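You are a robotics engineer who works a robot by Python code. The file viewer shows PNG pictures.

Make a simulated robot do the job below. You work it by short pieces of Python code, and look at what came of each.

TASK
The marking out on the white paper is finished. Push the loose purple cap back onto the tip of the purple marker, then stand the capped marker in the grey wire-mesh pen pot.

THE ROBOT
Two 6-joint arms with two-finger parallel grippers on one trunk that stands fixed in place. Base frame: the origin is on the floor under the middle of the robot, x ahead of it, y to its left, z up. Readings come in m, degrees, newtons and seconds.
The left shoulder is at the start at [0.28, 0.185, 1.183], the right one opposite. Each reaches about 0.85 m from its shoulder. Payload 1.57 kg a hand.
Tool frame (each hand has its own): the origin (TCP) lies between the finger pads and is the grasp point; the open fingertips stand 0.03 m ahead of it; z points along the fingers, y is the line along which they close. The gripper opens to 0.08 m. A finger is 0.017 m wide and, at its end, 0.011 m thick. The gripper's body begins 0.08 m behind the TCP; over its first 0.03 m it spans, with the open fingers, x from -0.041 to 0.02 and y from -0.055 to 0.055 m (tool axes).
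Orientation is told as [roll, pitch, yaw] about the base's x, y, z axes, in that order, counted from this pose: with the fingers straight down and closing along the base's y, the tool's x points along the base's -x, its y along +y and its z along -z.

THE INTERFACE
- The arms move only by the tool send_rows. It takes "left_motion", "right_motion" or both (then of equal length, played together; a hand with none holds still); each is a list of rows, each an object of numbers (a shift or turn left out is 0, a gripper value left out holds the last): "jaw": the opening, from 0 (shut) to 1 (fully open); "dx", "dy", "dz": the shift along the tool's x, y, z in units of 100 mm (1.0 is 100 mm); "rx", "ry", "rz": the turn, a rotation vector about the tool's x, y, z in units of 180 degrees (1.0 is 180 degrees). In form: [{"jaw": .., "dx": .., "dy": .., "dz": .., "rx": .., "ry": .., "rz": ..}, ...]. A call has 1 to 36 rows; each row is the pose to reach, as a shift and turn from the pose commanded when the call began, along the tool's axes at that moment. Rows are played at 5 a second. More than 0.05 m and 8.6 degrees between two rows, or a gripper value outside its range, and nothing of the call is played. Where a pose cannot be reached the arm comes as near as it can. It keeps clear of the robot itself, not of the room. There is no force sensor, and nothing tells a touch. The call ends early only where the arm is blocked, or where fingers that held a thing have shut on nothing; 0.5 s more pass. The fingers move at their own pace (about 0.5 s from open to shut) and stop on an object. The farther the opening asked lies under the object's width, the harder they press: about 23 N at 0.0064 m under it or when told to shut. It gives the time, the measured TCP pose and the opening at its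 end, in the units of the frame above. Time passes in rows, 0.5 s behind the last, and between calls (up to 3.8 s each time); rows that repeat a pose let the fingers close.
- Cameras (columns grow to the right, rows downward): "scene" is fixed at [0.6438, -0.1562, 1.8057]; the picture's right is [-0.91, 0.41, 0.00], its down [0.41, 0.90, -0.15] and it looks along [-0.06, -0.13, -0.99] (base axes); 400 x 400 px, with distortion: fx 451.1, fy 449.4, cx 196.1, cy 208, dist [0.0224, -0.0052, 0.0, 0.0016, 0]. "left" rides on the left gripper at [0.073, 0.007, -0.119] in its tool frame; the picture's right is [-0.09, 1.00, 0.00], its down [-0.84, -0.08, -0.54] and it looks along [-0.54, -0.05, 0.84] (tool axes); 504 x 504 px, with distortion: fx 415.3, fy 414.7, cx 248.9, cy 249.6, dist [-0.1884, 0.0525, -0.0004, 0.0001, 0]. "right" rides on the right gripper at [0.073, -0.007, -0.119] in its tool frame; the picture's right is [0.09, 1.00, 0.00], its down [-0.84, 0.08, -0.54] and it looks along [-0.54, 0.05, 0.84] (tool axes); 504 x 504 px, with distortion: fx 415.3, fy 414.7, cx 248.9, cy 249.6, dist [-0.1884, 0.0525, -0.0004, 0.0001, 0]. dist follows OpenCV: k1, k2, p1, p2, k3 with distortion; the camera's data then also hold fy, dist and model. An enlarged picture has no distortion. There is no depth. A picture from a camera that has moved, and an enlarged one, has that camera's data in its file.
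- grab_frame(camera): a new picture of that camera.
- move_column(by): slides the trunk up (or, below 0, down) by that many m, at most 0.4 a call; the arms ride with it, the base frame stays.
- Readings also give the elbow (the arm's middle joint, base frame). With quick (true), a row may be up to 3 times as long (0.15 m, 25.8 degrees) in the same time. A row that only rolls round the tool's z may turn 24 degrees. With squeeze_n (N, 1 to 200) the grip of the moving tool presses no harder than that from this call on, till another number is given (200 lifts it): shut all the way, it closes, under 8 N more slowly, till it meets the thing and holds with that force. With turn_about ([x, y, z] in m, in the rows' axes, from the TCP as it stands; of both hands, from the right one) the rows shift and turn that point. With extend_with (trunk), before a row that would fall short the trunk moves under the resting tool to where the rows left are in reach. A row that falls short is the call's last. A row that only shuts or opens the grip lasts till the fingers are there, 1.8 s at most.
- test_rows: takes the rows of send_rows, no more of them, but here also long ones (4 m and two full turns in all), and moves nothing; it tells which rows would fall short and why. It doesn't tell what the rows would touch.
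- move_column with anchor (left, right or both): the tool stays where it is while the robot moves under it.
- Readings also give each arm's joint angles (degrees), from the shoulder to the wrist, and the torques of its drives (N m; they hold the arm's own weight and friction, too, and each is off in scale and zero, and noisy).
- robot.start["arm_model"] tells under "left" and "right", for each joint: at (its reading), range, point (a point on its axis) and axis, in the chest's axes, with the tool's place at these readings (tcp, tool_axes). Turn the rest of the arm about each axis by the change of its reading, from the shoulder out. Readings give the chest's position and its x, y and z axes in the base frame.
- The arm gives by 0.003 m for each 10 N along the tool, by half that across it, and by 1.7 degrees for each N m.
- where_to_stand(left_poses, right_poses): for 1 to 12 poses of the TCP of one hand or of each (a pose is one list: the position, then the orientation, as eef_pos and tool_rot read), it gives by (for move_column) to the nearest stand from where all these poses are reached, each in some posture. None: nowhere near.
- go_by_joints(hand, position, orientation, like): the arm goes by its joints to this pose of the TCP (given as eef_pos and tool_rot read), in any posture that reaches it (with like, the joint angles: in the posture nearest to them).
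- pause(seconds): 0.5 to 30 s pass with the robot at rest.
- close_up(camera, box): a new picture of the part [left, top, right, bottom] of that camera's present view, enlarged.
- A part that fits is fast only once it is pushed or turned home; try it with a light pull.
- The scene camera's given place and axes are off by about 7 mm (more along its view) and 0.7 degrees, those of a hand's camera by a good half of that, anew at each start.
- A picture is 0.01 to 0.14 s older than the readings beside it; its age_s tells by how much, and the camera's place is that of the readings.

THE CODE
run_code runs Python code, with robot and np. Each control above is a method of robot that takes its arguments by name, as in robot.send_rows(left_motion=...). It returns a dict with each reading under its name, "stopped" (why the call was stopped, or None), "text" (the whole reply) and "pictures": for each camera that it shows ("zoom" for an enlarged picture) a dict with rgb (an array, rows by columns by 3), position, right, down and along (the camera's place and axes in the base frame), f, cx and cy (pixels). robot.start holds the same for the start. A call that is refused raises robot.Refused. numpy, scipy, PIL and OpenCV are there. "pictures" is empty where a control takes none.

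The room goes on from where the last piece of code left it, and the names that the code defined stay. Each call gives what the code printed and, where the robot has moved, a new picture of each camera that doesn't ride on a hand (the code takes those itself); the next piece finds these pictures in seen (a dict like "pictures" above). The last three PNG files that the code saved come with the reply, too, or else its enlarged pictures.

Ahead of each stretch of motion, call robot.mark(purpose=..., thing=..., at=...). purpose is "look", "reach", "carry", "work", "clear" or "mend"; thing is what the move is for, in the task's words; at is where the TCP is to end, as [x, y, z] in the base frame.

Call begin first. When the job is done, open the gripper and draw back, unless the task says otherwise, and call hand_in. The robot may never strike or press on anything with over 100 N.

Request:
begin()

```text
The code runs in /workdir/runs/start0.
clock: 0.0
left_eef_pos: [0.6046, 0.0511, 1.219]
left_tool_rot: [0.0, -0.1, 0.1]
left_width: 0.08
left_joint angles: [-22.5, 5.0, 0.0, 104.4, 0.0, 70.7, 22.5]
left_joint torques: [0.3, -8.4, -0.14, -5.83, 0.01, -0.02, 0.02]
left_elbow: [0.3363, 0.1615, 1.5078]
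right_eef_pos: [0.3969, -0.3984, 1.206]
right_tool_rot: [0.0, 0.0, 0.1]
right_width: 0.08
right_joint angles: [61.0, -13.1, 0.0, 125.9, 0.0, 67.2, -61.0]
right_joint torques: [0.15, -3.11, -0.29, -7.92, 0.03, 0.08, -0.03]
right_elbow: [0.2618, -0.1507, 1.5088]
trunk travel left (down, up): [-0.778, 0.212]
chest position: [0.2796, 0.0005, 1.1827]
chest axes: [[1.0, -0.0002, -0.0001], [0.0002, 1.0, 0.0], [0.0001, 0.0, 1.0]]
at 0 s; pictures: scene
```

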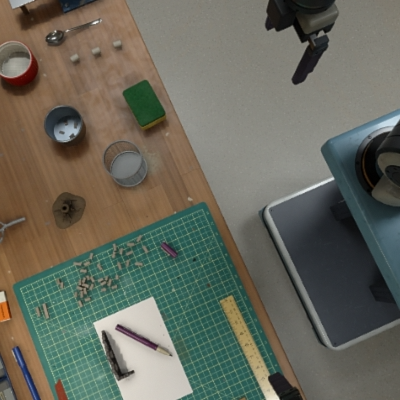

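```python
from PIL import Image
import cv2, json
print(robot.start.keys())
print(robot.start['text'])
print(json.dumps(robot.start['arm_model'],default=lambda o: o.tolist()))
def save(p,name): Image.fromarray(p['rgb']).save(name)
s=robot.start['pictures']['scene']
print({k:v for k,v in s.items() if k!='rgb'})
r=robot.close_up(camera='scene',box=[0,0,400,400]); save(r['pictures']['zoom'],'s0.png'); print(r['pictures']['zoom']['rgb'].shape, r['text'])
L0=robot.grab_frame(camera='left')['pictures']['left']; save(L0,'l0.png')
R0=robot.grab_frame(camera='right')['pictures']['right']; save(R0,'r0.png')
print({k:v for k,v in L0.items() if k!='rgb'})
```

```text
dict_keys(['stopped', 'text', 'clock', 'left_eef_pos', 'left_tool_rot', 'left_width', 'left_joint angles', 'left_joint torques', 'left_elbow', 'right_eef_pos', 'right_tool_rot', 'right_width', 'right_joint angles', 'right_joint torques', 'right_elbow', 'trunk travel left (down, up)', 'chest position', 'chest axes', 'pictures', 'arm_model'])
clock: 0.0
left_eef_pos: [0.6046, 0.0511, 1.219]
left_tool_rot: [0.0, -0.1, 0.1]
left_width: 0.08
left_joint angles: [-22.5, 5.0, 0.0, 104.4, 0.0, 70.7, 22.5]
left_joint torques: [0.3, -8.4, -0.14, -5.83, 0.01, -0.02, 0.02]
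left_elbow: [0.3363, 0.1615, 1.5078]
right_eef_pos: [0.3969, -0.3984, 1.206]
right_tool_rot: [0.0, 0.0, 0.1]
right_width: 0.08
right_joint angles: [61.0, -13.1, 0.0, 125.9, 0.0, 67.2, -61.0]
right_joint torques: [0.15, -3.11, -0.29, -7.92, 0.03, 0.08, -0.03]
right_elbow: [0.2618, -0.1507, 1.5088]
trunk travel left (down, up): [-0.778, 0.212]
chest position: [0.2796, 0.0005, 1.1827]
chest axes: [[1.0, -0.0002, -0.0001], [0.0002, 1.0, 0.0], [0.0001, 0.0, 1.0]]
{"left": {"at": [-22.5, 4.96, 0.0, 104.37, -0.01, 70.66, 22.49], "range": [[-112.0, 112.0], [-18.0, 155.0], [0.0, 0.0], [2.0, 147.0], [-164.0, 164.0], [-115.0, 115.0], [-172.0, 172.0]], "point": [[-0.0001, 0.185, -0.0999], [-0.0001, 0.185, 0.0001], [0.0078, 0.1818, 0.0983], [0.0588, 0.1606, 0.3244], [0.151, 0.1225, 0.327], [0.3237, 0.0509, 0.2615], [0.3237, 0.0509, 0.1915]], "axis": [[-0.0001, 0.0, 1.0], [0.3827, 0.9239, 0.0], [0.0, 0.0, 0.0], [0.3827, 0.9239, 0.0], [-0.8718, 0.3611, 0.3309], [0.3827, 0.9239, 0.0001], [-0.0002, 0.0, 1.0]], "slides": [false, false, false, false, false, false, false], "tcp": [0.3238, 0.0509, 0.0365], "tool_axes": [[-1.0, 0.0002, -0.0002], [0.0002, 1.0, 0.0], [0.0002, 0.0, -1.0]]}, "right": {"at": [61.04, -13.09, 0.0, 125.89, -0.01, 67.21, -61.03], "range": [[-112.0, 112.0], [-18.0, 155.0], [0.0, 0.0], [2.0, 147.0], [-164.0, 164.0], [-115.0, 115.0], [-172.0, 172.0]], "point": [[-0.0001, -0.185, -0.0999], [-0.0001, -0.185, 0.0001], [-0.0109, -0.1654, 0.0961], [-0.0194, -0.1501, 0.3282], [0.0289, -0.2373, 0.3248], [0.1173, -0.3972, 0.248], [0.1173, -0.3972, 0.178]], "axis": [[0.0001, 0.0, -1.0], [0.875, 0.4842, 0.0], [0.0, 0.0, 0.0], [0.875, 0.4842, 0.0], [0.4464, -0.8066, -0.3874], [0.875, 0.4842, 0.0], [0.0, 0.0, -1.0]], "slides": [false, false, false, false, false, false, false], "tcp":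 [0.1173, -0.3972, 0.023], "tool_axes": [[-1.0, 0.0002, 0.0], [0.0002, 1.0, 0.0], [0.0, 0.0, -1.0]]}}
{'position': array([ 0.6438, -0.1562,  1.8057]), 'right': array([-0.9111,  0.4122,  0.    ]), 'down': array([ 0.4078,  0.9014, -0.1456]), 'along': array([-0.06  , -0.1327, -0.9893]), 'f': 451.1, 'cx': 196.1, 'cy': 208.0, 'fy': 449.4, 'dist': array([ 0.0224, -0.0052,  0.    ,  0.0016,  0.    ]), 'model': 'radial', 'age_s': 0.048}
(400, 400, 3) 1.00 times; it has an f, cx and cy of its own
{'position': array([0.53  , 0.0584, 1.338 ]), 'right': array([ 9.190e-02,  9.958e-01, -8.000e-04]), 'down': array([ 0.8371, -0.0768,  0.5417]), 'along': array([ 0.5393, -0.0505, -0.8406]), 'f': 415.3, 'cx': 248.9, 'cy': 249.6, 'fy': 414.7, 'dist': array([-1.884e-01,  5.250e-02, -4.000e-04,  1.000e-04,  0.000e+00]), 'model': 'radial', 'age_s': 0.033}
at 0 s; pictures: s0.png, l0.png, r0.png
```

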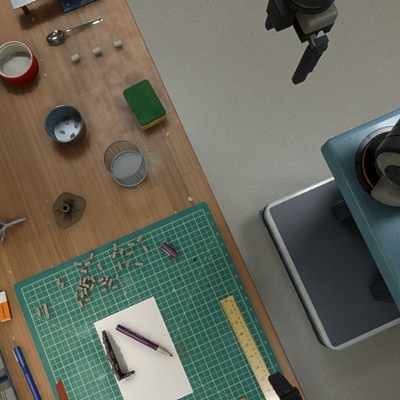

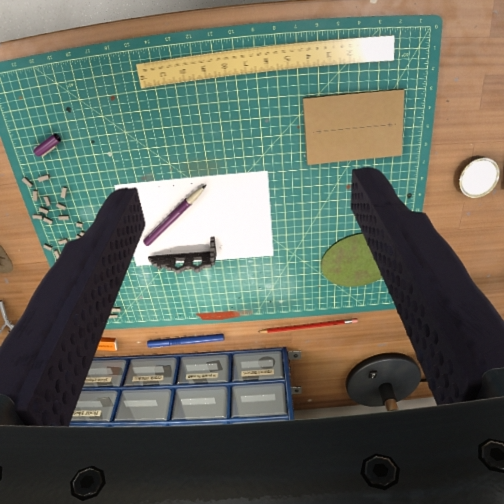

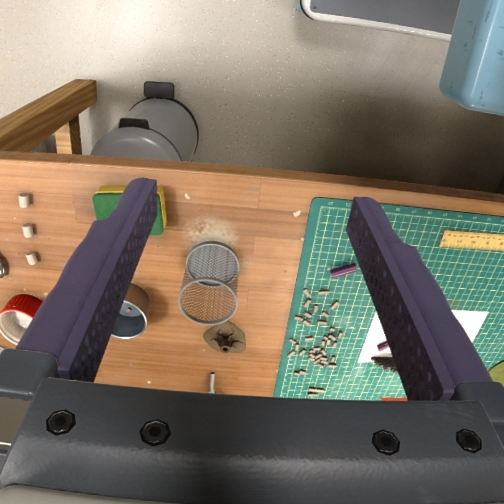

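```python
def zoom(cam,box,name):
    p=robot.close_up(camera=cam,box=box)['pictures']['zoom']; save(p,name); return p
zs1=zoom('scene',[90,300,190,400],'a.png')
zl1=zoom('left',[125,165,235,275],'b.png')
zl2=zoom('left',[5,105,89,189],'c.png')
print(zl1['rgb'].shape, {k:v for k,v in zl1.items() if k!='rgb'})
```

```text
(504, 504, 3) {'position': array([0.53  , 0.0584, 1.338 ]), 'right': array([ 9.190e-02,  9.958e-01, -8.000e-04]), 'down': array([ 0.8371, -0.0768,  0.5417]), 'along': array([ 0.5393, -0.0505, -0.8406]), 'f': 1850.4, 'cx': 565.9, 'cy': 387.6, 'age_s': 0.033}
at 0 s; pictures: a.png, b.png, c.png
```

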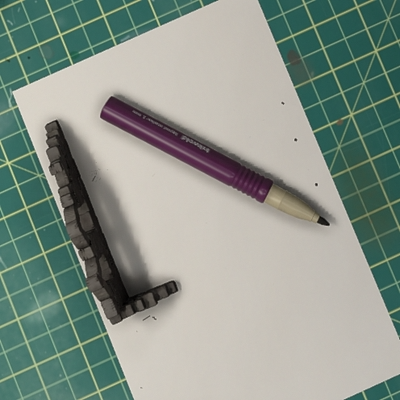

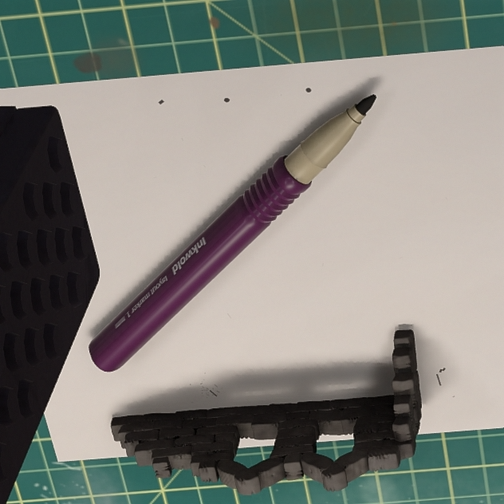

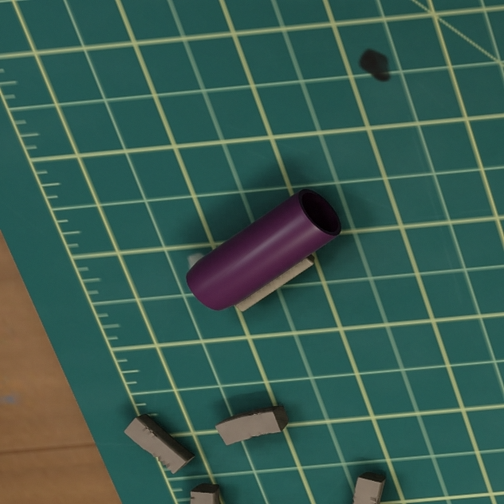

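```python
zs2=zoom('scene',[135,215,202,282],'a2.png')
zr2=zoom('right',[302,228,386,312],'b2.png')
zr3=zoom('right',[155,230,265,340],'c2.png')
```

```text
at 0 s; pictures: a2.png, b2.png, c2.png
```

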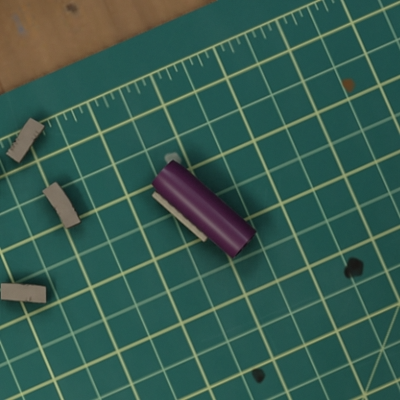

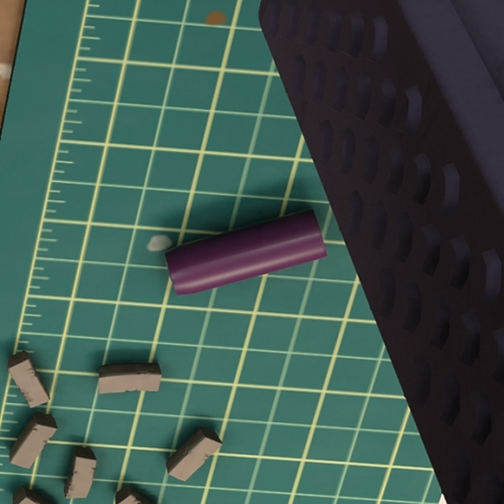

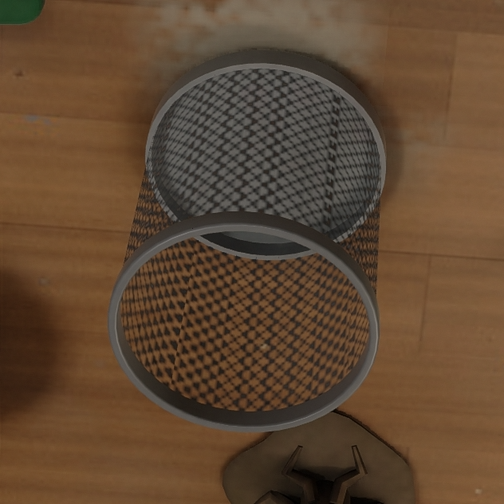

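```python
from scipy.spatial.transform import Rotation as Rot
np.set_printoptions(precision=4,suppress=True,linewidth=150)
def ray(p,u,v):
    fy=p.get('fy',p['f'])
    if 'dist' in p and p['dist'] is not None:
        K=np.array([[p['f'],0,p['cx']],[0,fy,p['cy']],[0,0,1]])
        xy=cv2.undistortPointsIter(np.array([[[u,v]]],float),K,np.array(p['dist'],float),None,None,(3,100,1e-9))[0,0]
    else: xy=[(u-p['cx'])/p['f'],(v-p['cy'])/fy]
    d=np.array(p['right'])*xy[0]+np.array(p['down'])*xy[1]+np.array(p['along'])
    return np.array(p['position']),d/np.linalg.norm(d)
def tri(*obs):
    A=np.zeros((3,3));b=np.zeros(3);rs=[]
    for p,u,v in obs:
        o,d=ray(p,u,v);M=np.eye(3)-np.outer(d,d);A+=M;b+=M@o;rs.append((o,M))
    X=np.linalg.solve(A,b)
    return X,[round(float(np.linalg.norm(M@(X-o)))*1000,2) for o,M in rs]
def onz(p,u,v,z):
    o,d=ray(p,u,v);return o+d*(z-o[2])/d[2]
def proj(p,X):
    d=np.array(X)-p['position'];x=d@p['right']/(d@p['along']);y=d@p['down']/(d@p['along'])
    if 'dist' in p and p['dist'] is not None:
        k1,k2,p1,p2,k3=p['dist'];r2=x*x+y*y;f=1+k1*r2+k2*r2*r2+k3*r2**3
        x,y=x*f+2*p1*x*y+p2*(r2+2*x*x),y*f+p1*(r2+2*y*y)+2*p2*x*y
    return np.array([p['cx']+p['f']*x,p['cy']+p.get('fy',p['f'])*y])
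print('black',tri((zl2,375,65),(zs2,353,268)))
print('white',tri((zr2,159,243),(zs2,171,158)))
print('orange',tri((zr2,215,18),(zs2,348,85)))
print('dots',tri((zl1,161,102),(zs1,282.5,103)),tri((zl1,226.5,100),(zs1,295,140)),tri((zl1,308,90),(zs1,316,184.5)))
print('tip',tri((zl1,375,96),(zs1,329,224)))
print('butt',tri((zl1,101,358),(zs1,106,108)))
print('shoulder',tri((zl1,296,170),(zs1,269,192)))
print('cap open',tri((zl2,320,212),(zs2,244,246),(zr2,320,232)))
print('cap closed',tri((zl2,206,290),(zs2,163,173),(zr2,171,274)))
zs3=zoom('scene',[85,122,165,202],'a3.png')
zs4=zoom('scene',[0,200,200,400],'a4.png')
```

```text
black (array([ 0.6328, -0.1872,  0.8088]), [2.21, 2.21])
white (array([ 0.6786, -0.2494,  0.8115]), [1.7, 1.7])
orange (array([ 0.6085, -0.2482,  0.8125]), [0.34, 0.34])
dots (array([ 0.7575, -0.0888,  0.803 ]), [2.15, 2.15]) (array([ 0.7592, -0.0683,  0.802 ]), [2.3, 2.3]) (array([ 0.7584, -0.0424,  0.8014]), [2.28, 2.28])
tip (array([ 0.7601, -0.0213,  0.8061]), [1.98, 1.98])
butt (array([ 0.8438, -0.1261,  0.811 ]), [2.19, 2.19])
shoulder (array([ 0.7824, -0.0498,  0.8074]), [2.03, 2.03])
cap open (array([ 0.6656, -0.2098,  0.8181]), [2.51, 2.33, 0.59])
cap closed (array([ 0.6819, -0.2461,  0.8192]), [2.07, 2.18, 0.82])
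at 0 s; pictures: a3.png, a4.png
```

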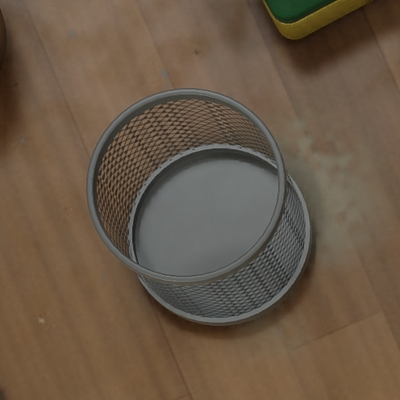

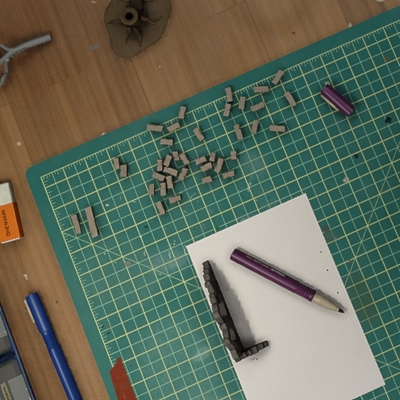

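```python
R0m=np.diag([-1.,1,-1])
def rpy2R(r): return Rot.from_euler('xyz',r,degrees=True).as_matrix()@R0m
def R2rpy(R): return Rot.from_matrix(R@R0m).as_euler('xyz',degrees=True)
last=robot.start
def meas(h,r=None):
    r=r or last
    return np.array(r[h+'_eef_pos']),rpy2R(r[h+'_tool_rot'])
def tiles(cam,n=3,rows=None):
    W=400 if cam=='scene' else 504; s=W//n; out=[]
    for j in range(n):
        for i in range(n):
            out.append(robot.close_up(camera=cam,box=[i*s,j*s,(i+1)*s,(j+1)*s])['pictures']['zoom'])
    return out
views={}
import time
t=time.time()
views['S0']=dict(cam='scene',tiles=tiles('scene',4))
views['L0']=dict(cam='left',tiles=tiles('left',3),pose=meas('left'))
views['R0']=dict(cam='right',tiles=tiles('right',3),pose=meas('right'))
print(time.time()-t)
def rectify(v,z,x0=0.55,x1=1.0,y0=-0.6,y1=0.3,res=0.0005):
    xs=np.arange(x0,x1,res);ys=np.arange(y0,y1,res)
    X,Y=np.meshgrid(xs,ys,indexing='ij');P=np.stack([X,Y,np.full_like(X,z)],-1)
    out=np.zeros(X.shape+(3,),np.uint8)
    for p in v['tiles']:
        d=P-p['position'];w=d@p['along']
        u=(p['cx']+p['f']*(d@p['right'])/w).astype(np.float32);vv=(p['cy']+p['f']*(d@p['down'])/w).astype(np.float32)
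        H,W=p['rgb'].shape[:2]
        m=(u>=0)&(u<=W-1)&(vv>=0)&(vv<=H-1)&(w>0)
        im=cv2.remap(p['rgb'],u,vv,cv2.INTER_LINEAR);out[m]=im[m]
    return out
for k in views: Image.fromarray(rectify(views[k],0.808,res=0.00075)).save(k+'.png')
```

```text
39.166709184646606
at 0 s; pictures: S0.png, L0.png, R0.png
```

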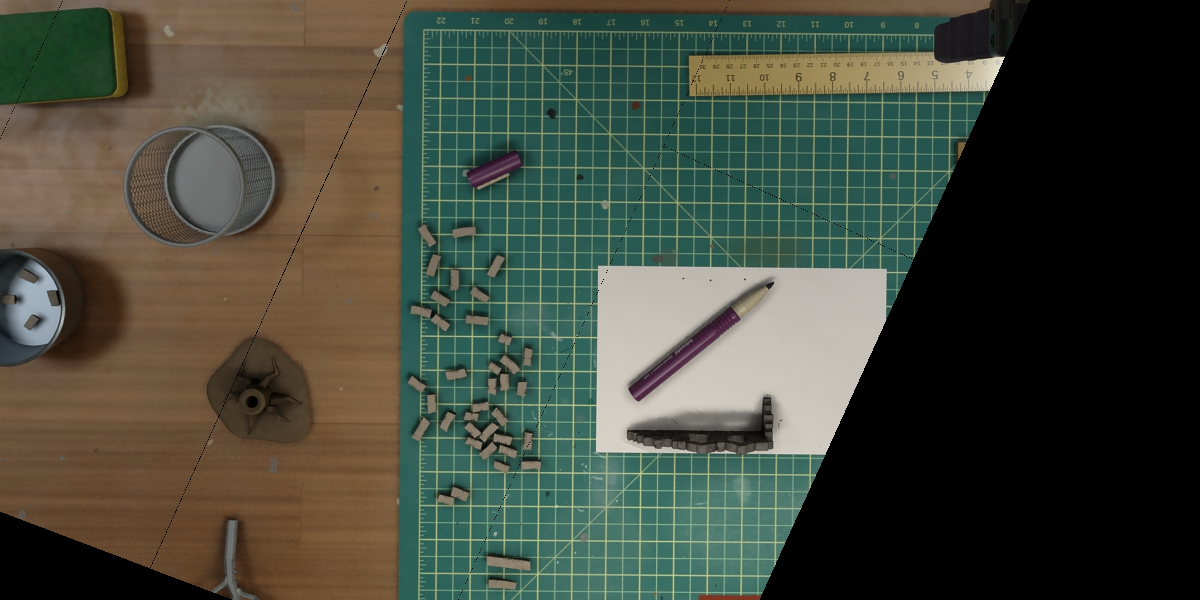

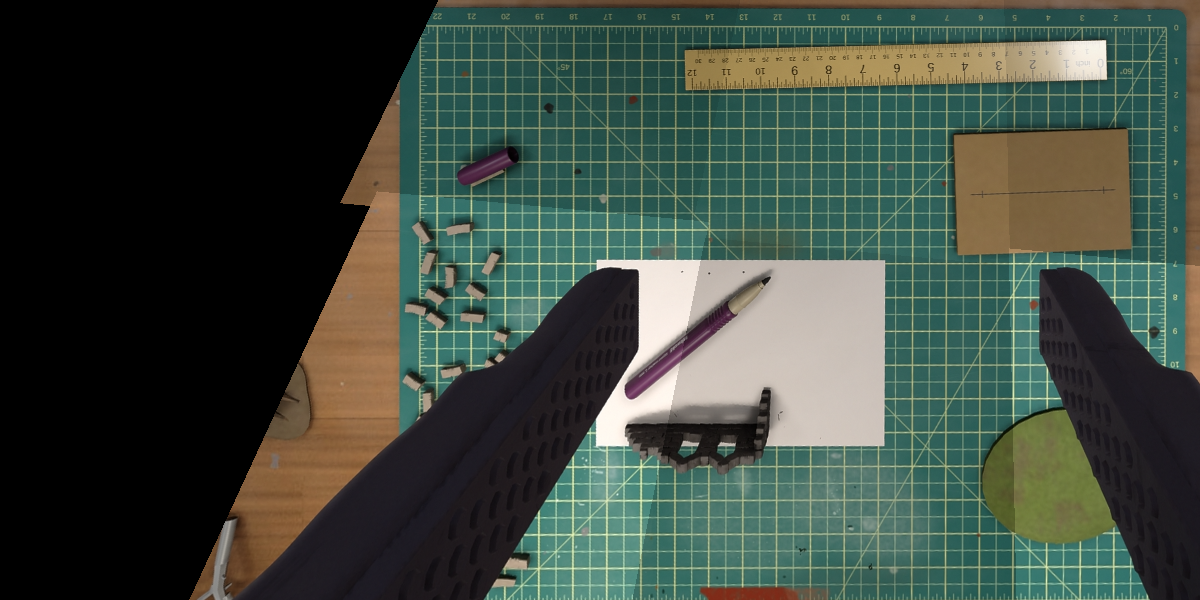

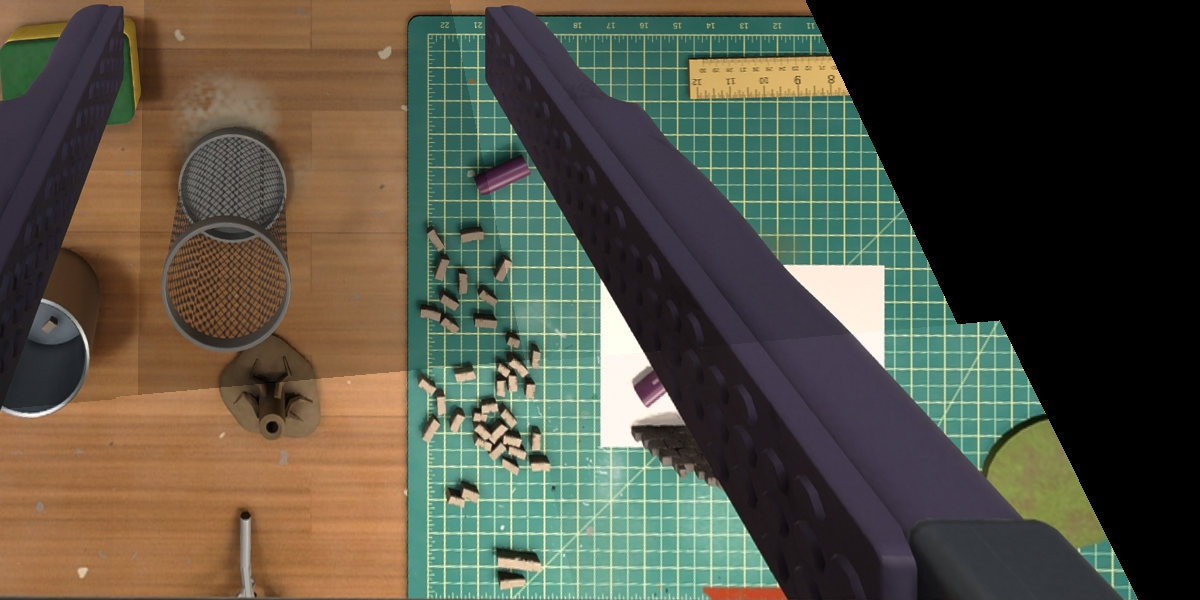

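```python
from scipy.optimize import least_squares
IN=0.0254
def camRT(p):
    R=np.stack([p['right'],p['down'],p['along']],1);U,_,Vt=np.linalg.svd(R);return np.array(p['position'],float),U@Vt
def detect(v,c,R,search=0.005,thr=0.6):
    # c,R: camera pose guess in mat frame (origin at grid corner, x ahead, y left => grid y in [-22,0] in)
    res=0.0002;h=int(0.0045/res);s=int(search/res);n=h+s
    g=np.arange(-h,h+1)*res;l=np.exp(-g**2/(2*0.0005**2));T=np.maximum(l[:,None],l[None,:]).astype(np.float32)
    gg=np.arange(-n,n+1)*res;GX,GY=np.meshgrid(gg,gg,indexing='ij');G=np.stack([GX,GY,0*GX],-1)
    out=[]
    for p in v['tiles']:
        im=p['rgb'][...,0].astype(np.float32);H,W=im.shape
        for i in range(1,16):
            for j in range(1,22):
                X=np.array([i*IN,-j*IN,0]);d=(X-c)@R
                if d[2]<=0: continue
                u=p['cx']+p['f']*d[0]/d[2];w=p['cy']+p['f']*d[1]/d[2]
                if not(0<u<W and 0<w<H): continue
                D=(G+X-c)@R
                U=(p['cx']+p['f']*D[...,0]/D[...,2]).astype(np.float32);V=(p['cy']+p['f']*D[...,1]/D[...,2]).astype(np.float32)
                if U.min()<0 or V.min()<0 or U.max()>W-1 or V.max()>H-1: continue
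                m=cv2.matchTemplate(cv2.remap(im,U,V,cv2.INTER_LINEAR),T,cv2.TM_CCOEFF_NORMED)
                a,b=np.unravel_index(m.argmax(),m.shape)
                if m[a,b]<thr or a in(0,2*s) or b in (0,2*s): continue
                da=0.5*(m[a-1,b]-m[a+1,b])/(m[a-1,b]-2*m[a,b]+m[a+1,b]);db=0.5*(m[a,b-1]-m[a,b+1])/(m[a,b-1]-2*m[a,b]+m[a,b+1])
                d=(X+np.array([(a+da-s)*res,(b+db-s)*res,0])-c)@R
                out.append([*X,d[0]/d[2],d[1]/d[2]])
    return np.array(out)
def pnp(o,c,R):
    def f(x):
        d=(o[:,:3]-c-x[:3])@(R@Rot.from_rotvec(x[3:]).as_matrix());return ((d[:,:2]/d[:,2:]-o[:,3:])*1000).ravel()
    r=least_squares(f,np.zeros(6),loss='soft_l1',f_scale=0.5);r=least_squares(f,r.x,loss='cauchy',f_scale=0.3)
    return c+r.x[:3],R@Rot.from_rotvec(r.x[3:]).as_matrix(),np.median(abs(r.fun))
def fitview(k,c,R):
    v=views[k]
    for s in (0.005,0.0015):
        o=detect(v,c,R,s);c,R,e=pnp(o,c,R)
    v['c'],v['R'],v['o']=c,R,o
    c0,Rn=camRT(v['tiles'][0]);Rm=Rn@R.T
    print(k,len(o),'err mrad',round(e,3),'cam in mat',c,'mat origin',c0-Rm@c,'mat rot',Rot.from_matrix(Rm).as_rotvec(degrees=True),'level z',c0[2]-c[2])
for k,org in (('L0',[0.5695,0.2745,0.808]),('S0',[0.574,0.277,0.808]),('R0',[0.5745,0.278,0.808])):
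    c,R=camRT(views[k]['tiles'][0]);fitview(k,c-np.array(org),R)
fl=zoom('left',[80,160,170,250],'fl.png');fl2=zoom('left',[330,150,420,240],'fl2.png')
fr=zoom('right',[100,160,190,250],'fr.png');fr2=zoom('right',[325,180,415,270],'fr2.png')
Image.fromarray(np.vstack([np.hstack([fl['rgb'],fl2['rgb']]),np.hstack([fr['rgb'],fr2['rgb']])])).save('f.png')
```

```text
L0 164 err mrad 0.059 cam in mat [-0.0412 -0.2207  0.53  ] mat origin [0.5705 0.2752 0.8063] mat rot [-0.411   0.1462 -0.1603] level z 0.808016174986807
S0 111 err mrad 0.036 cam in mat [ 0.0609 -0.4381  0.9933] mat origin [0.5781 0.277  0.8106] mat rot [-0.3181  0.5224 -0.5699] level z 0.8124307177695191
R0 98 err mrad 0.045 cam in mat [-0.2565 -0.6845  0.528 ] mat origin [0.581  0.2821 0.7995] mat rot [ 0.2439 -0.1004 -0.0255] level z 0.7961647646398832
at 0 s; pictures: fr.png, fr2.png, f.png
```

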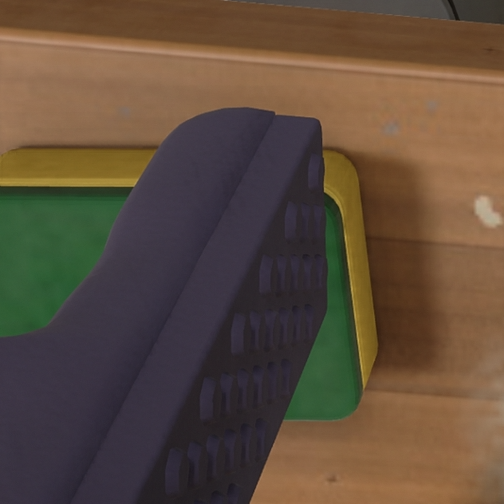

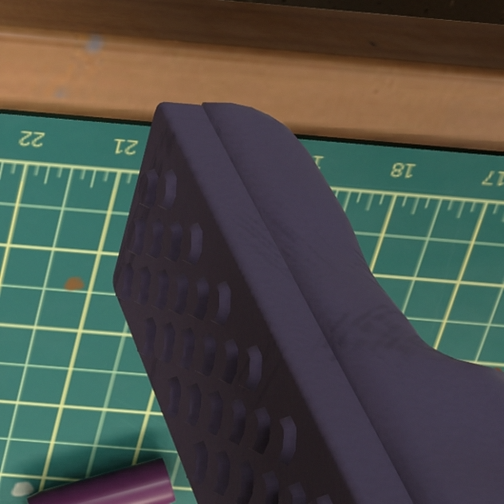

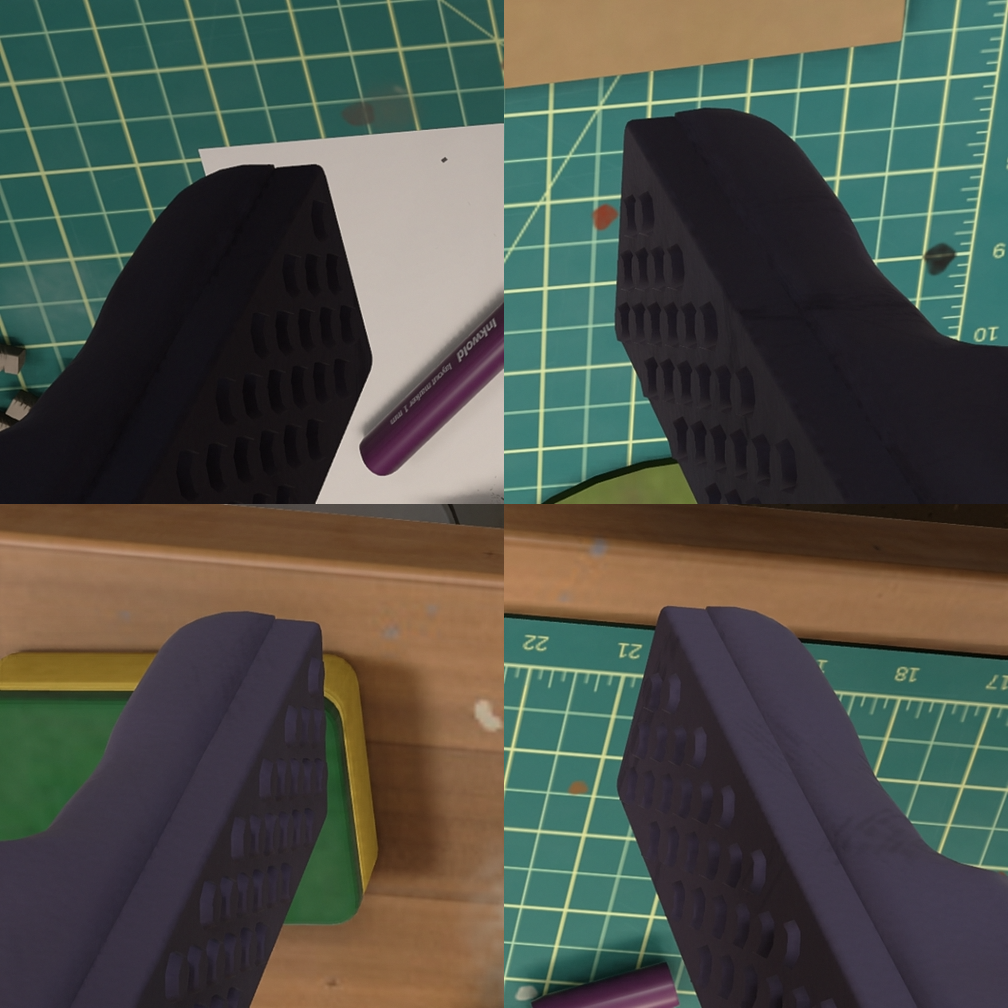

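```python
def totool(p,pose):
    t,R=pose;q=dict(p);q['position']=R.T@(p['position']-t)
    for k in('right','down','along'):q[k]=R.T@p[k]
    return q
def ony(p,u,v,y):
    o,d=ray(p,u,v);return o+d*(y-o[1])/d[1]
fobs={'left':[(fl,322,165,-1,1),(fl,373,360,-1,-1),(fl2,123,120,1,1),(fl2,114,312,1,-1)],
      'right':[(fr,321,119,-1,1),(fr,326,312,-1,-1),(fr2,158,102,1,1),(fr2,113,288,1,-1)]}
for h in fobs:
    for p,u,v,sy,sx in fobs[h]:
        q=totool(p,meas(h));print(h,sy,sx,ony(q,u,v,sy*0.04))
    print(q['position'],q['right'],q['down'],q['along'])
def inmat(p,k):
    q=dict(p);q['position']=views[k]['c'];R=views[k]['R'];q['right'],q['down'],q['along']=R.T;return q
a,b=inmat(zl1,'L0'),inmat(zs1,'S0')
print('dots',tri((a,161,102),(b,282.5,103)),tri((a,308,90),(b,316,184.5)))
tipM=tri((a,375,96),(b,329,224));buttM=tri((a,103,356),(b,106,108));shM=tri((a,296,170),(b,269,192))
print(tipM,buttM,shM,np.linalg.norm(tipM[0]-buttM[0]),np.linalg.norm(shM[0]-buttM[0]))
a,b,c=inmat(zl2,'L0'),inmat(zs2,'S0'),inmat(zr2,'R0')
coM=tri((a,320,212),(b,244,246),(c,318,233));ccM=tri((a,208,288),(b,163,173),(c,173,273))
print(coM,ccM,np.linalg.norm(coM[0]-ccM[0]))
b,c=inmat(zs3,'S0'),inmat(zr3,'R0')
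potT=tri((b,187,185),(c,244,321));print('pot top',potT,'bottom',tri((b,221,234),(c,265,162)))
print(np.linalg.norm(onz(b,87,185,potT[0][2])-onz(b,287,185,potT[0][2])))
```

```text
left -1 1 [ 0.0162 -0.04    0.0205]
left -1 -1 [ 0.0006 -0.04    0.0205]
left 1 1 [0.015  0.04   0.0234]
left 1 -1 [0.     0.04   0.0235]
[ 0.0744  0.0074 -0.1191] [-0.0936  0.9956  0.001 ] [-0.8379 -0.0783 -0.5402] [-0.5377 -0.0514  0.8415]
right -1 1 [-0.0024 -0.04    0.0516]
right -1 -1 [-0.02   -0.04    0.0509]
right 1 1 [0.0101 0.04   0.023 ]
right 1 -1 [-0.005   0.04    0.0226]
[ 0.0736 -0.006  -0.1182] [ 0.0892  0.9961 -0.002 ] [-0.8363  0.0737 -0.5432] [-0.5409  0.0501  0.8397]
dots (array([ 0.1837, -0.3631,  0.0006]), [0.07, 0.07]) (array([ 0.1839, -0.3171,  0.0008]), [0.01, 0.01])
(array([ 0.1851, -0.2963,  0.0064]), [0.31, 0.31]) (array([ 0.2697, -0.3993,  0.0068]), [0.34, 0.34]) (array([ 0.2075, -0.3243,  0.007 ]), [0.13, 0.13]) 0.1332645567645573 0.09744580104034044
(array([ 0.0946, -0.4861,  0.0067]), [0.17, 0.3, 0.34]) (array([ 0.1111, -0.5222,  0.007 ]), [0.04, 0.03, 0.04]) 0.03970824824487311
pot top (array([ 0.1129, -0.7086,  0.0904]), [0.28, 0.28]) bottom (array([ 0.1128, -0.7078,  0.006 ]), [0.65, 0.65])
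0.08242352781809777
at 0 s; pictures: none, as the robot has not moved
```

```python
NOM={}
for h,k,y in(('left','L0',0.007),('right','R0',-0.007)):
    c,R=camRT(totool(views[k]['tiles'][0],views[k]['pose']));NOM[h]=(np.array([0.073,y,-0.119]),R)
FO=[(h,(u-p['cx'])/p['f'],(v-p['cy'])/p['f'],sy,sx,0.08) for h in fobs for p,u,v,sy,sx in fobs[h]]
def unpack(x):
    M=(x[:3],Rot.from_rotvec([0,0,x[3]]).as_matrix())
    C={h:(NOM[h][0]+x[4+6*i:7+6*i],NOM[h][1]@Rot.from_rotvec(x[7+6*i:10+6*i]).as_matrix()) for i,h in enumerate(('left','right'))}
    return M,C,x[16:20]
def calres(x,show=False):
    M,C,F=unpack(x);r=[]
    for k,v in views.items():
        if 'c' not in v: continue
        cw=M[0]+M[1]@v['c'];Rw=M[1]@v['R']
        if v['cam']=='scene':
            c0,Rn=camRT(v['tiles'][0]);r+=list((cw-c0)/0.007)+list(Rot.from_matrix(Rn.T@Rw).as_rotvec(degrees=True)/0.6)
        else:
            cc,Rc=C[v['cam']];Rt=Rw@Rc.T;tt=cw-Rt@cc;t,R=v['pose']
            e1,e2=tt-t,Rot.from_matrix(Rt@R.T).as_rotvec(degrees=True)
            if show: print(k,'tcp',tt,'err mm',e1*1000,'deg',e2)
            r+=list(e1/0.001)+list(e2/0.15)
    for i in range(2): r+=list(x[4+6*i:7+6*i]/0.004)+list(np.degrees(x[7+6*i:10+6*i])/0.4)
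    for h,u,v,sy,sx,w in FO:
        X=np.array([F[0]+sx*(0.008+F[3]),sy*(w/2+F[1]),0.03+F[2]]);d=(X-C[h][0])@C[h][1]
        r+=[(d[0]/d[2]-u)/0.0015,(d[1]/d[2]-v)/(0.0015 if sx>0 else 0.004)]
    r+=list(F/np.array([0.001,0.001,0.001,0.001]))
    return np.array(r)
def calib():
    global M,C,F
    x0=np.zeros(20);x0[:3]=[0.575,0.277,0.80]
    s=least_squares(calres,x0,x_scale=0.001);M,C,F=unpack(s.x);calres(s.x,True)
    sd=np.sqrt(np.diag(np.linalg.inv(s.jac.T@s.jac)))
    print('chi2',2*s.cost,len(s.fun),'mat',s.x[:4],'+-',sd[:4],'\nL',s.x[4:10],'\nR',s.x[10:16],'\nF',F)
calib()
def m2w(X): return M[0]+M[1]@X
AM=robot.start['arm_model']
def fk(h,q,chest=None):
    m=AM[h];R=np.eye(3);t=np.zeros(3);pts=[]
    for i in range(7):
        p=np.array(m['point'][i]);a=np.array(m['axis'][i]);pts.append(R@p+t)
        Ri=Rot.from_rotvec(a*np.radians(q[i]-m['at'][i])).as_matrix()
        t=t+R@(p-Ri@p);R=R@Ri
    ch=np.array(last['chest position']) if chest is None else chest
    return R@np.array(m['tcp'])+t+ch,R@np.array(m['tool_axes']).T,np.array(pts)+ch
def ik(h,t,R,q0):
    idx=[0,1,3,4,5,6];rg=np.array(AM[h]['range'])[idx]
    def f(x):
        q=np.zeros(7);q[idx]=x;tt,RR,_=fk(h,q);return np.r_[(tt-t)*1000,Rot.from_matrix(RR@R.T).as_rotvec(degrees=True)*3]
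    s=least_squares(f,np.clip(np.array(q0,float)[idx],rg[:,0]+.01,rg[:,1]-.01),bounds=(rg[:,0],rg[:,1]));q=np.zeros(7);q[idx]=s.x
    return q,np.linalg.norm(s.fun)
def unit(v): return np.array(v,float)/np.linalg.norm(v)
def frame(x,zd,tilt=0):
    x=unit(x);zd=unit(np.array(zd,float)-x*(x@zd));th=np.radians(tilt)
    X=np.cos(th)*x-np.sin(th)*zd;Z=np.sin(th)*x+np.cos(th)*zd
    return np.stack([X,np.cross(Z,X),Z],1)
DN=np.array([0,0,-1.])
tipW,buttW,shW,coW,ccW,potW=[m2w(a[0]) for a in(tipM,buttM,shM,coM,ccM,potT)]
print(tipW,buttW,shW,coW,ccW,potW)
am=unit((tipW-buttW)*[1,1,0]);ac=unit((coW-ccW)*[1,1,0])
RL=frame(am,DN);tL=shW-0.035*am-RL[:,2]*0.025
RR=frame(ac,DN,15);tR=ccW+0.016*ac-RR[:,2]*0.027
qL,e=ik('left',tL,RL,last['left_joint angles']);print('L grasp',tL,R2rpy(RL),qL.round(),e)
qR,e=ik('right',tR,RR,last['right_joint angles']);print('R grasp',tR,R2rpy(RR),qR.round(),e)
for J in ([0.68,-0.12,0.92],[0.70,-0.14,0.90]):
  for psi in (200,215,230,245):
    for fL,fR in((-50,30),):
        a=np.array([np.cos(np.radians(psi)),np.sin(np.radians(psi)),0])
        zl=Rot.from_rotvec(-a*np.radians(fL)).apply(DN);zr=Rot.from_rotvec(-a*np.radians(fR)).apply(DN)
        A=frame(a,zl);B=frame(-a,zr,15)
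        q1,e1=ik('left',J-0.035*a-A[:,2]*0.025,A,qL);q2,e2=ik('right',J+0.024*a-B[:,2]*0.027,B,qR)
        print(J,psi,zl.round(2),q1.round(),round(e1),q2.round(),round(e2))
```

```text
L0 tcp [0.6043 0.0504 1.2193] err mm [-0.3184 -0.6673  0.2587] deg [ 0.0381 -0.004   0.0116]
R0 tcp [ 0.3973 -0.3976  1.206 ] err mm [ 0.4294  0.7551 -0.0452] deg [ 0.0031 -0.0007 -0.0477]
chi2 18.468708258547974 50 mat [ 0.5778  0.2777  0.802  -0.0009] +- [0.0017 0.0007 0.0021 0.0021] 
L [-0.0053 -0.0002  0.0062 -0.0019  0.0065  0.0022] 
R [ 0.0036 -0.0019 -0.0051  0.0022 -0.0033 -0.0025] 
F [-0.      0.0005 -0.0003 -0.0001]
[ 0.7627 -0.0188  0.8083] [ 0.8471 -0.1219  0.8088] [ 0.785  -0.0468  0.8089] [ 0.6719 -0.2085  0.8087] [ 0.6885 -0.2446  0.8089] [ 0.6901 -0.431   0.8923]
L grasp [ 0.8072 -0.0739  0.8339] [  0.       0.     -50.6766] [-26.  81.   0.  45.  -0.  55. -25.] 1.711972787424826e-13
R grasp [ 0.6847 -0.2365  0.835 ] [  0.      15.     -65.4002] [14. 61.  0. 98. 22. 32. 32.] 3.3848217688357546e-13
[0.68, -0.12, 0.92] 200 [ 0.26 -0.72 -0.64] [-17.  52.   0. 114. 116.  43. -74.] 0 [ 13.  43.   0. 120.  63.  38.  94.] 0
[0.68, -0.12, 0.92] 215 [ 0.44 -0.63 -0.64] [-22.  50.   0. 123. 143.  45. -85.] 0 [ 12.  46.   0. 111.  47.  45.  97.] 0
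[0.68, -0.12, 0.92] 230 [ 0.59 -0.49 -0.64] [-28.  49.   0. 128. 164.  47. -87.] 7 [ 11.  49.   0. 102.  35.  54.  96.] 0
[0.68, -0.12, 0.92] 245 [ 0.69 -0.32 -0.64] [-39.  49.   0. 131.  14. -50.  90.] 0 [ 8. 53.  0. 92. 26. 62. 93.] 0
[0.7, -0.14, 0.9] 200 [ 0.26 -0.72 -0.64] [-19.  57.   0. 107. 116.  41. -71.] 0 [ 15.  48.   0. 114.  60.  39.  95.] 0
[0.7, -0.14, 0.9] 215 [ 0.44 -0.63 -0.64] [-24.  55.   0. 116. 144.  42. -83.] 0 [ 14.  51.   0. 105.  44.  47.  98.] 0
[0.7, -0.14, 0.9] 230 [ 0.59 -0.49 -0.64] [-29.  54.   0. 121. 164.  45. -86.] 8 [13. 55.  0. 95. 33. 56. 96.] 0
[0.7, -0.14, 0.9] 245 [ 0.69 -0.32 -0.64] [-39.  54.   0. 123.  15. -47.  89.] 0 [10. 59.  0. 85. 25. 64. 93.] 0
at 0 s; pictures: none, as the robot has not moved
```

```python
from scipy.spatial.transform import Slerp
cmd={h:meas(h) for h in('left','right')}
cmd['left']=(np.array([0.604,0.051,1.219]),rpy2R([0,0,0]));cmd['right']=(np.array([0.397,-0.3977,1.206]),rpy2R([0,0,0]))
jaw={'left':1.0,'right':1.0}
def ease(s): return 0.5-0.5*np.cos(np.pi*np.clip(s,0,1))
def lerp(A,B,s,sr=None):
    sr=s if sr is None else sr
    return A[0]+(B[0]-A[0])*s, Rot.from_rotvec(Rot.from_matrix(B[1]@A[1].T).as_rotvec()*sr).as_matrix()@A[1]
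def mkrows(h,poses,jaws=None):
    t0,R0=cmd[h];rows=[];pt,pR=t0,R0
    for i,(t,R) in enumerate(poses):
        d=R0.T@(t-t0)*10;r=Rot.from_matrix(R0.T@R).as_rotvec()/np.pi
        st,sr=np.linalg.norm(t-pt),np.degrees(Rot.from_matrix(pR.T@R).magnitude());pt,pR=t,R
        assert st<0.0499 and sr<8.55,(h,i,st,sr)
        row=dict(dx=float(d[0]),dy=float(d[1]),dz=float(d[2]),rx=float(r[0]),ry=float(r[1]),rz=float(r[2]))
        if jaws is not None and jaws[i] is not None: row['jaw']=float(jaws[i])
        rows.append(row)
    return rows
hist=[]
def go(L=None,R=None,jl=None,jr=None,test=False,**kw):
    global last
    a={}
    if L is not None:a['left_motion']=mkrows('left',L,jl)
    if R is not None:a['right_motion']=mkrows('right',R,jr)
    if test: print(robot.test_rows(**a)['text']);return
    last=robot.send_rows(**a,**kw);hist.append(last)
    if L is not None:cmd['left']=L[-1]
    if R is not None:cmd['right']=R[-1]
    print(last['text'])
    for h in cmd:
        t,Rm=meas(h);print(h,'meas-cmd mm',((t-cmd[h][0])*1000).round(1),'deg',Rot.from_matrix(Rm@cmd[h][1].T).as_rotvec(degrees=True).round(2))
    if last['stopped']: print('STOPPED',last['stopped'])
    return last
preL=(tL-0.06*RL[:,2],RL);preR=(tR-0.06*RR[:,2],RR)
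N=16;S=[ease((i+1)/N) for i in range(N)]
def arc(A,B,u):
    t,R=lerp(A,B,ease(u),ease(u/0.95));t=t.copy();t[:2]=A[0][:2]+(B[0][:2]-A[0][:2])*ease(u/0.92);return t,R
PL=[arc(cmd['left'],preL,(i+1)/N) for i in range(N)];PR=[arc(cmd['right'],preR,(i+1)/N) for i in range(N)]
go(PL,PR,test=True)
```

```text
every row is in reach
at 0 s; pictures: scene
```

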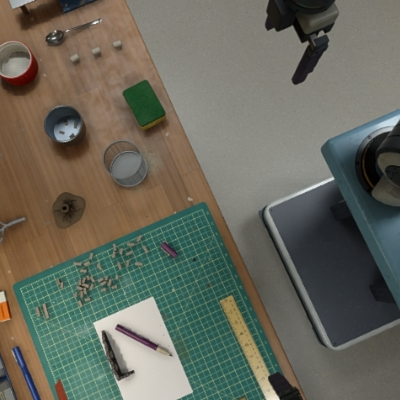

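```python
robot.mark(purpose='reach',thing='purple marker (left hand) and loose purple cap (right hand)',at=preL[0].tolist())
js=[1-0.5*s for s in S]
go(PL,PR,js,js)
def both(name='h.png'):
    global Lp,Rp
    Lp=robot.grab_frame(camera='left')['pictures']['left'];Rp=robot.grab_frame(camera='right')['pictures']['right']
    Image.fromarray(np.hstack([Lp['rgb'],Rp['rgb']])).save(name)
both()
```

```text
clock: 3.6
left_eef_pos: [0.807, -0.0738, 0.8939]
left_tool_rot: [0.0, 0.2, -50.7]
left_width: 0.0401
left_joint angles: [-26.3, 72.4, 0.0, 50.7, -0.3, 57.2, -24.3]
left_joint torques: [-0.01, -19.67, 0.02, -5.67, -0.01, 0.06, 0.05]
left_elbow: [0.5728, 0.0406, 1.2466]
right_eef_pos: [0.6929, -0.2506, 0.8933]
right_tool_rot: [-0.1, 15.0, -65.3]
right_width: 0.0399
right_joint angles: [15.2, 53.3, 0.0, 98.5, 18.1, 39.5, 34.9]
right_joint torques: [0.17, -13.34, -0.27, -4.13, 0.16, 0.21, -0.07]
right_elbow: [0.5568, -0.2612, 1.3483]
left joints allow a turn about the tool's z of: [140.0, -190.0]
right joints allow a turn about the tool's z of: [130.0, -200.0]
trunk travel left (down, up): [-0.778, 0.212]
chest position: [0.2796, 0.0005, 1.1827]
chest axes: [[1.0, 0.0, -0.0001], [0.0, 1.0, 0.0001], [0.0001, -0.0001, 1.0]]
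left meas-cmd mm [-0.2  0.1 -0. ] deg [ 0.15  0.13 -0.02]
right meas-cmd mm [ 1.7 -0.   0.3] deg [-0.04  0.09  0.13]
at 4 s; pictures: scene, h.png
```

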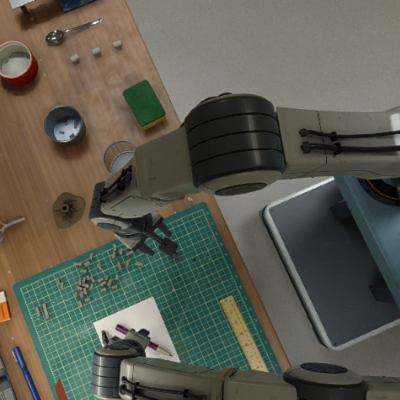

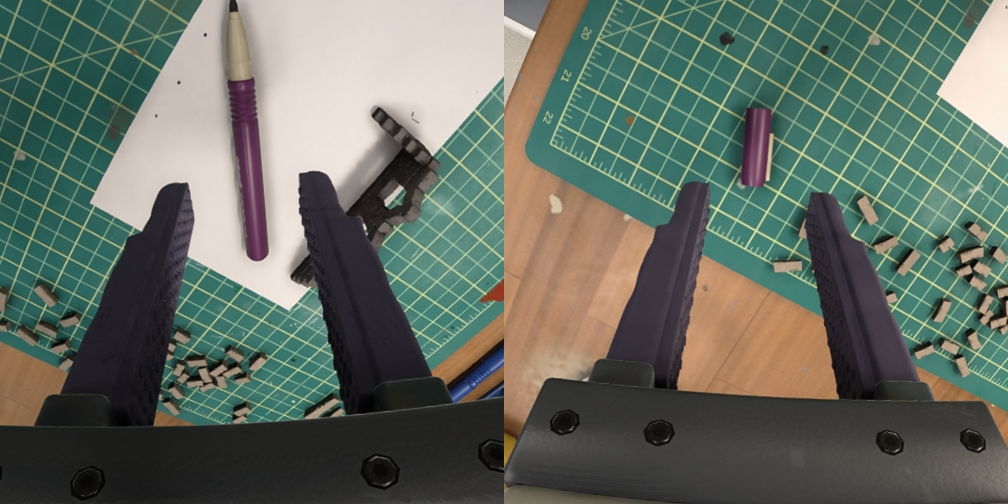

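```python
def addview(k,h,n=2):
    views[k]=dict(cam=h,tiles=tiles(h,n),pose=meas(h),cmd=cmd[h])
    t,R=cmd[h];cw=t+R@C[h][0];Rw=R@C[h][1]
    fitview(k,M[1].T@(cw-M[0]),M[1].T@Rw)
addview('L1','left');addview('R1','right')
gl=zoom('left',[135,165,225,255],'t.png');gl2=zoom('left',[270,155,360,245],'t.png')
gr=zoom('right',[155,165,245,255],'t.png');gr2=zoom('right',[275,175,365,265],'t.png')
Image.fromarray(np.vstack([np.hstack([gl['rgb'],gl2['rgb']]),np.hstack([gr['rgb'],gr2['rgb']])])).save('f.png')
zc=zoom('right',[204,97,304,197],'cap.png')
zm=zoom('left',[170,0,310,140],'m.png');zm2=zoom('left',[180,135,320,275],'m.png')
Image.fromarray(np.hstack([zm['rgb'],zm2['rgb']])).save('m.png')
```

```text
L1 44 err mrad 0.104 cam in mat [ 0.1915 -0.2954  0.2054] mat origin [0.5734 0.2819 0.8076] mat rot [-0.1592  0.3889 -0.2131] level z 0.8071563754986807
R1 37 err mrad 0.138 cam in mat [ 0.0905 -0.495   0.2313] mat origin [0.5809 0.2769 0.7951] mat rot [ 0.0371 -0.171  -0.004 ] level z 0.7950814383544387
at 4 s; pictures: f.png, cap.png, m.png
```

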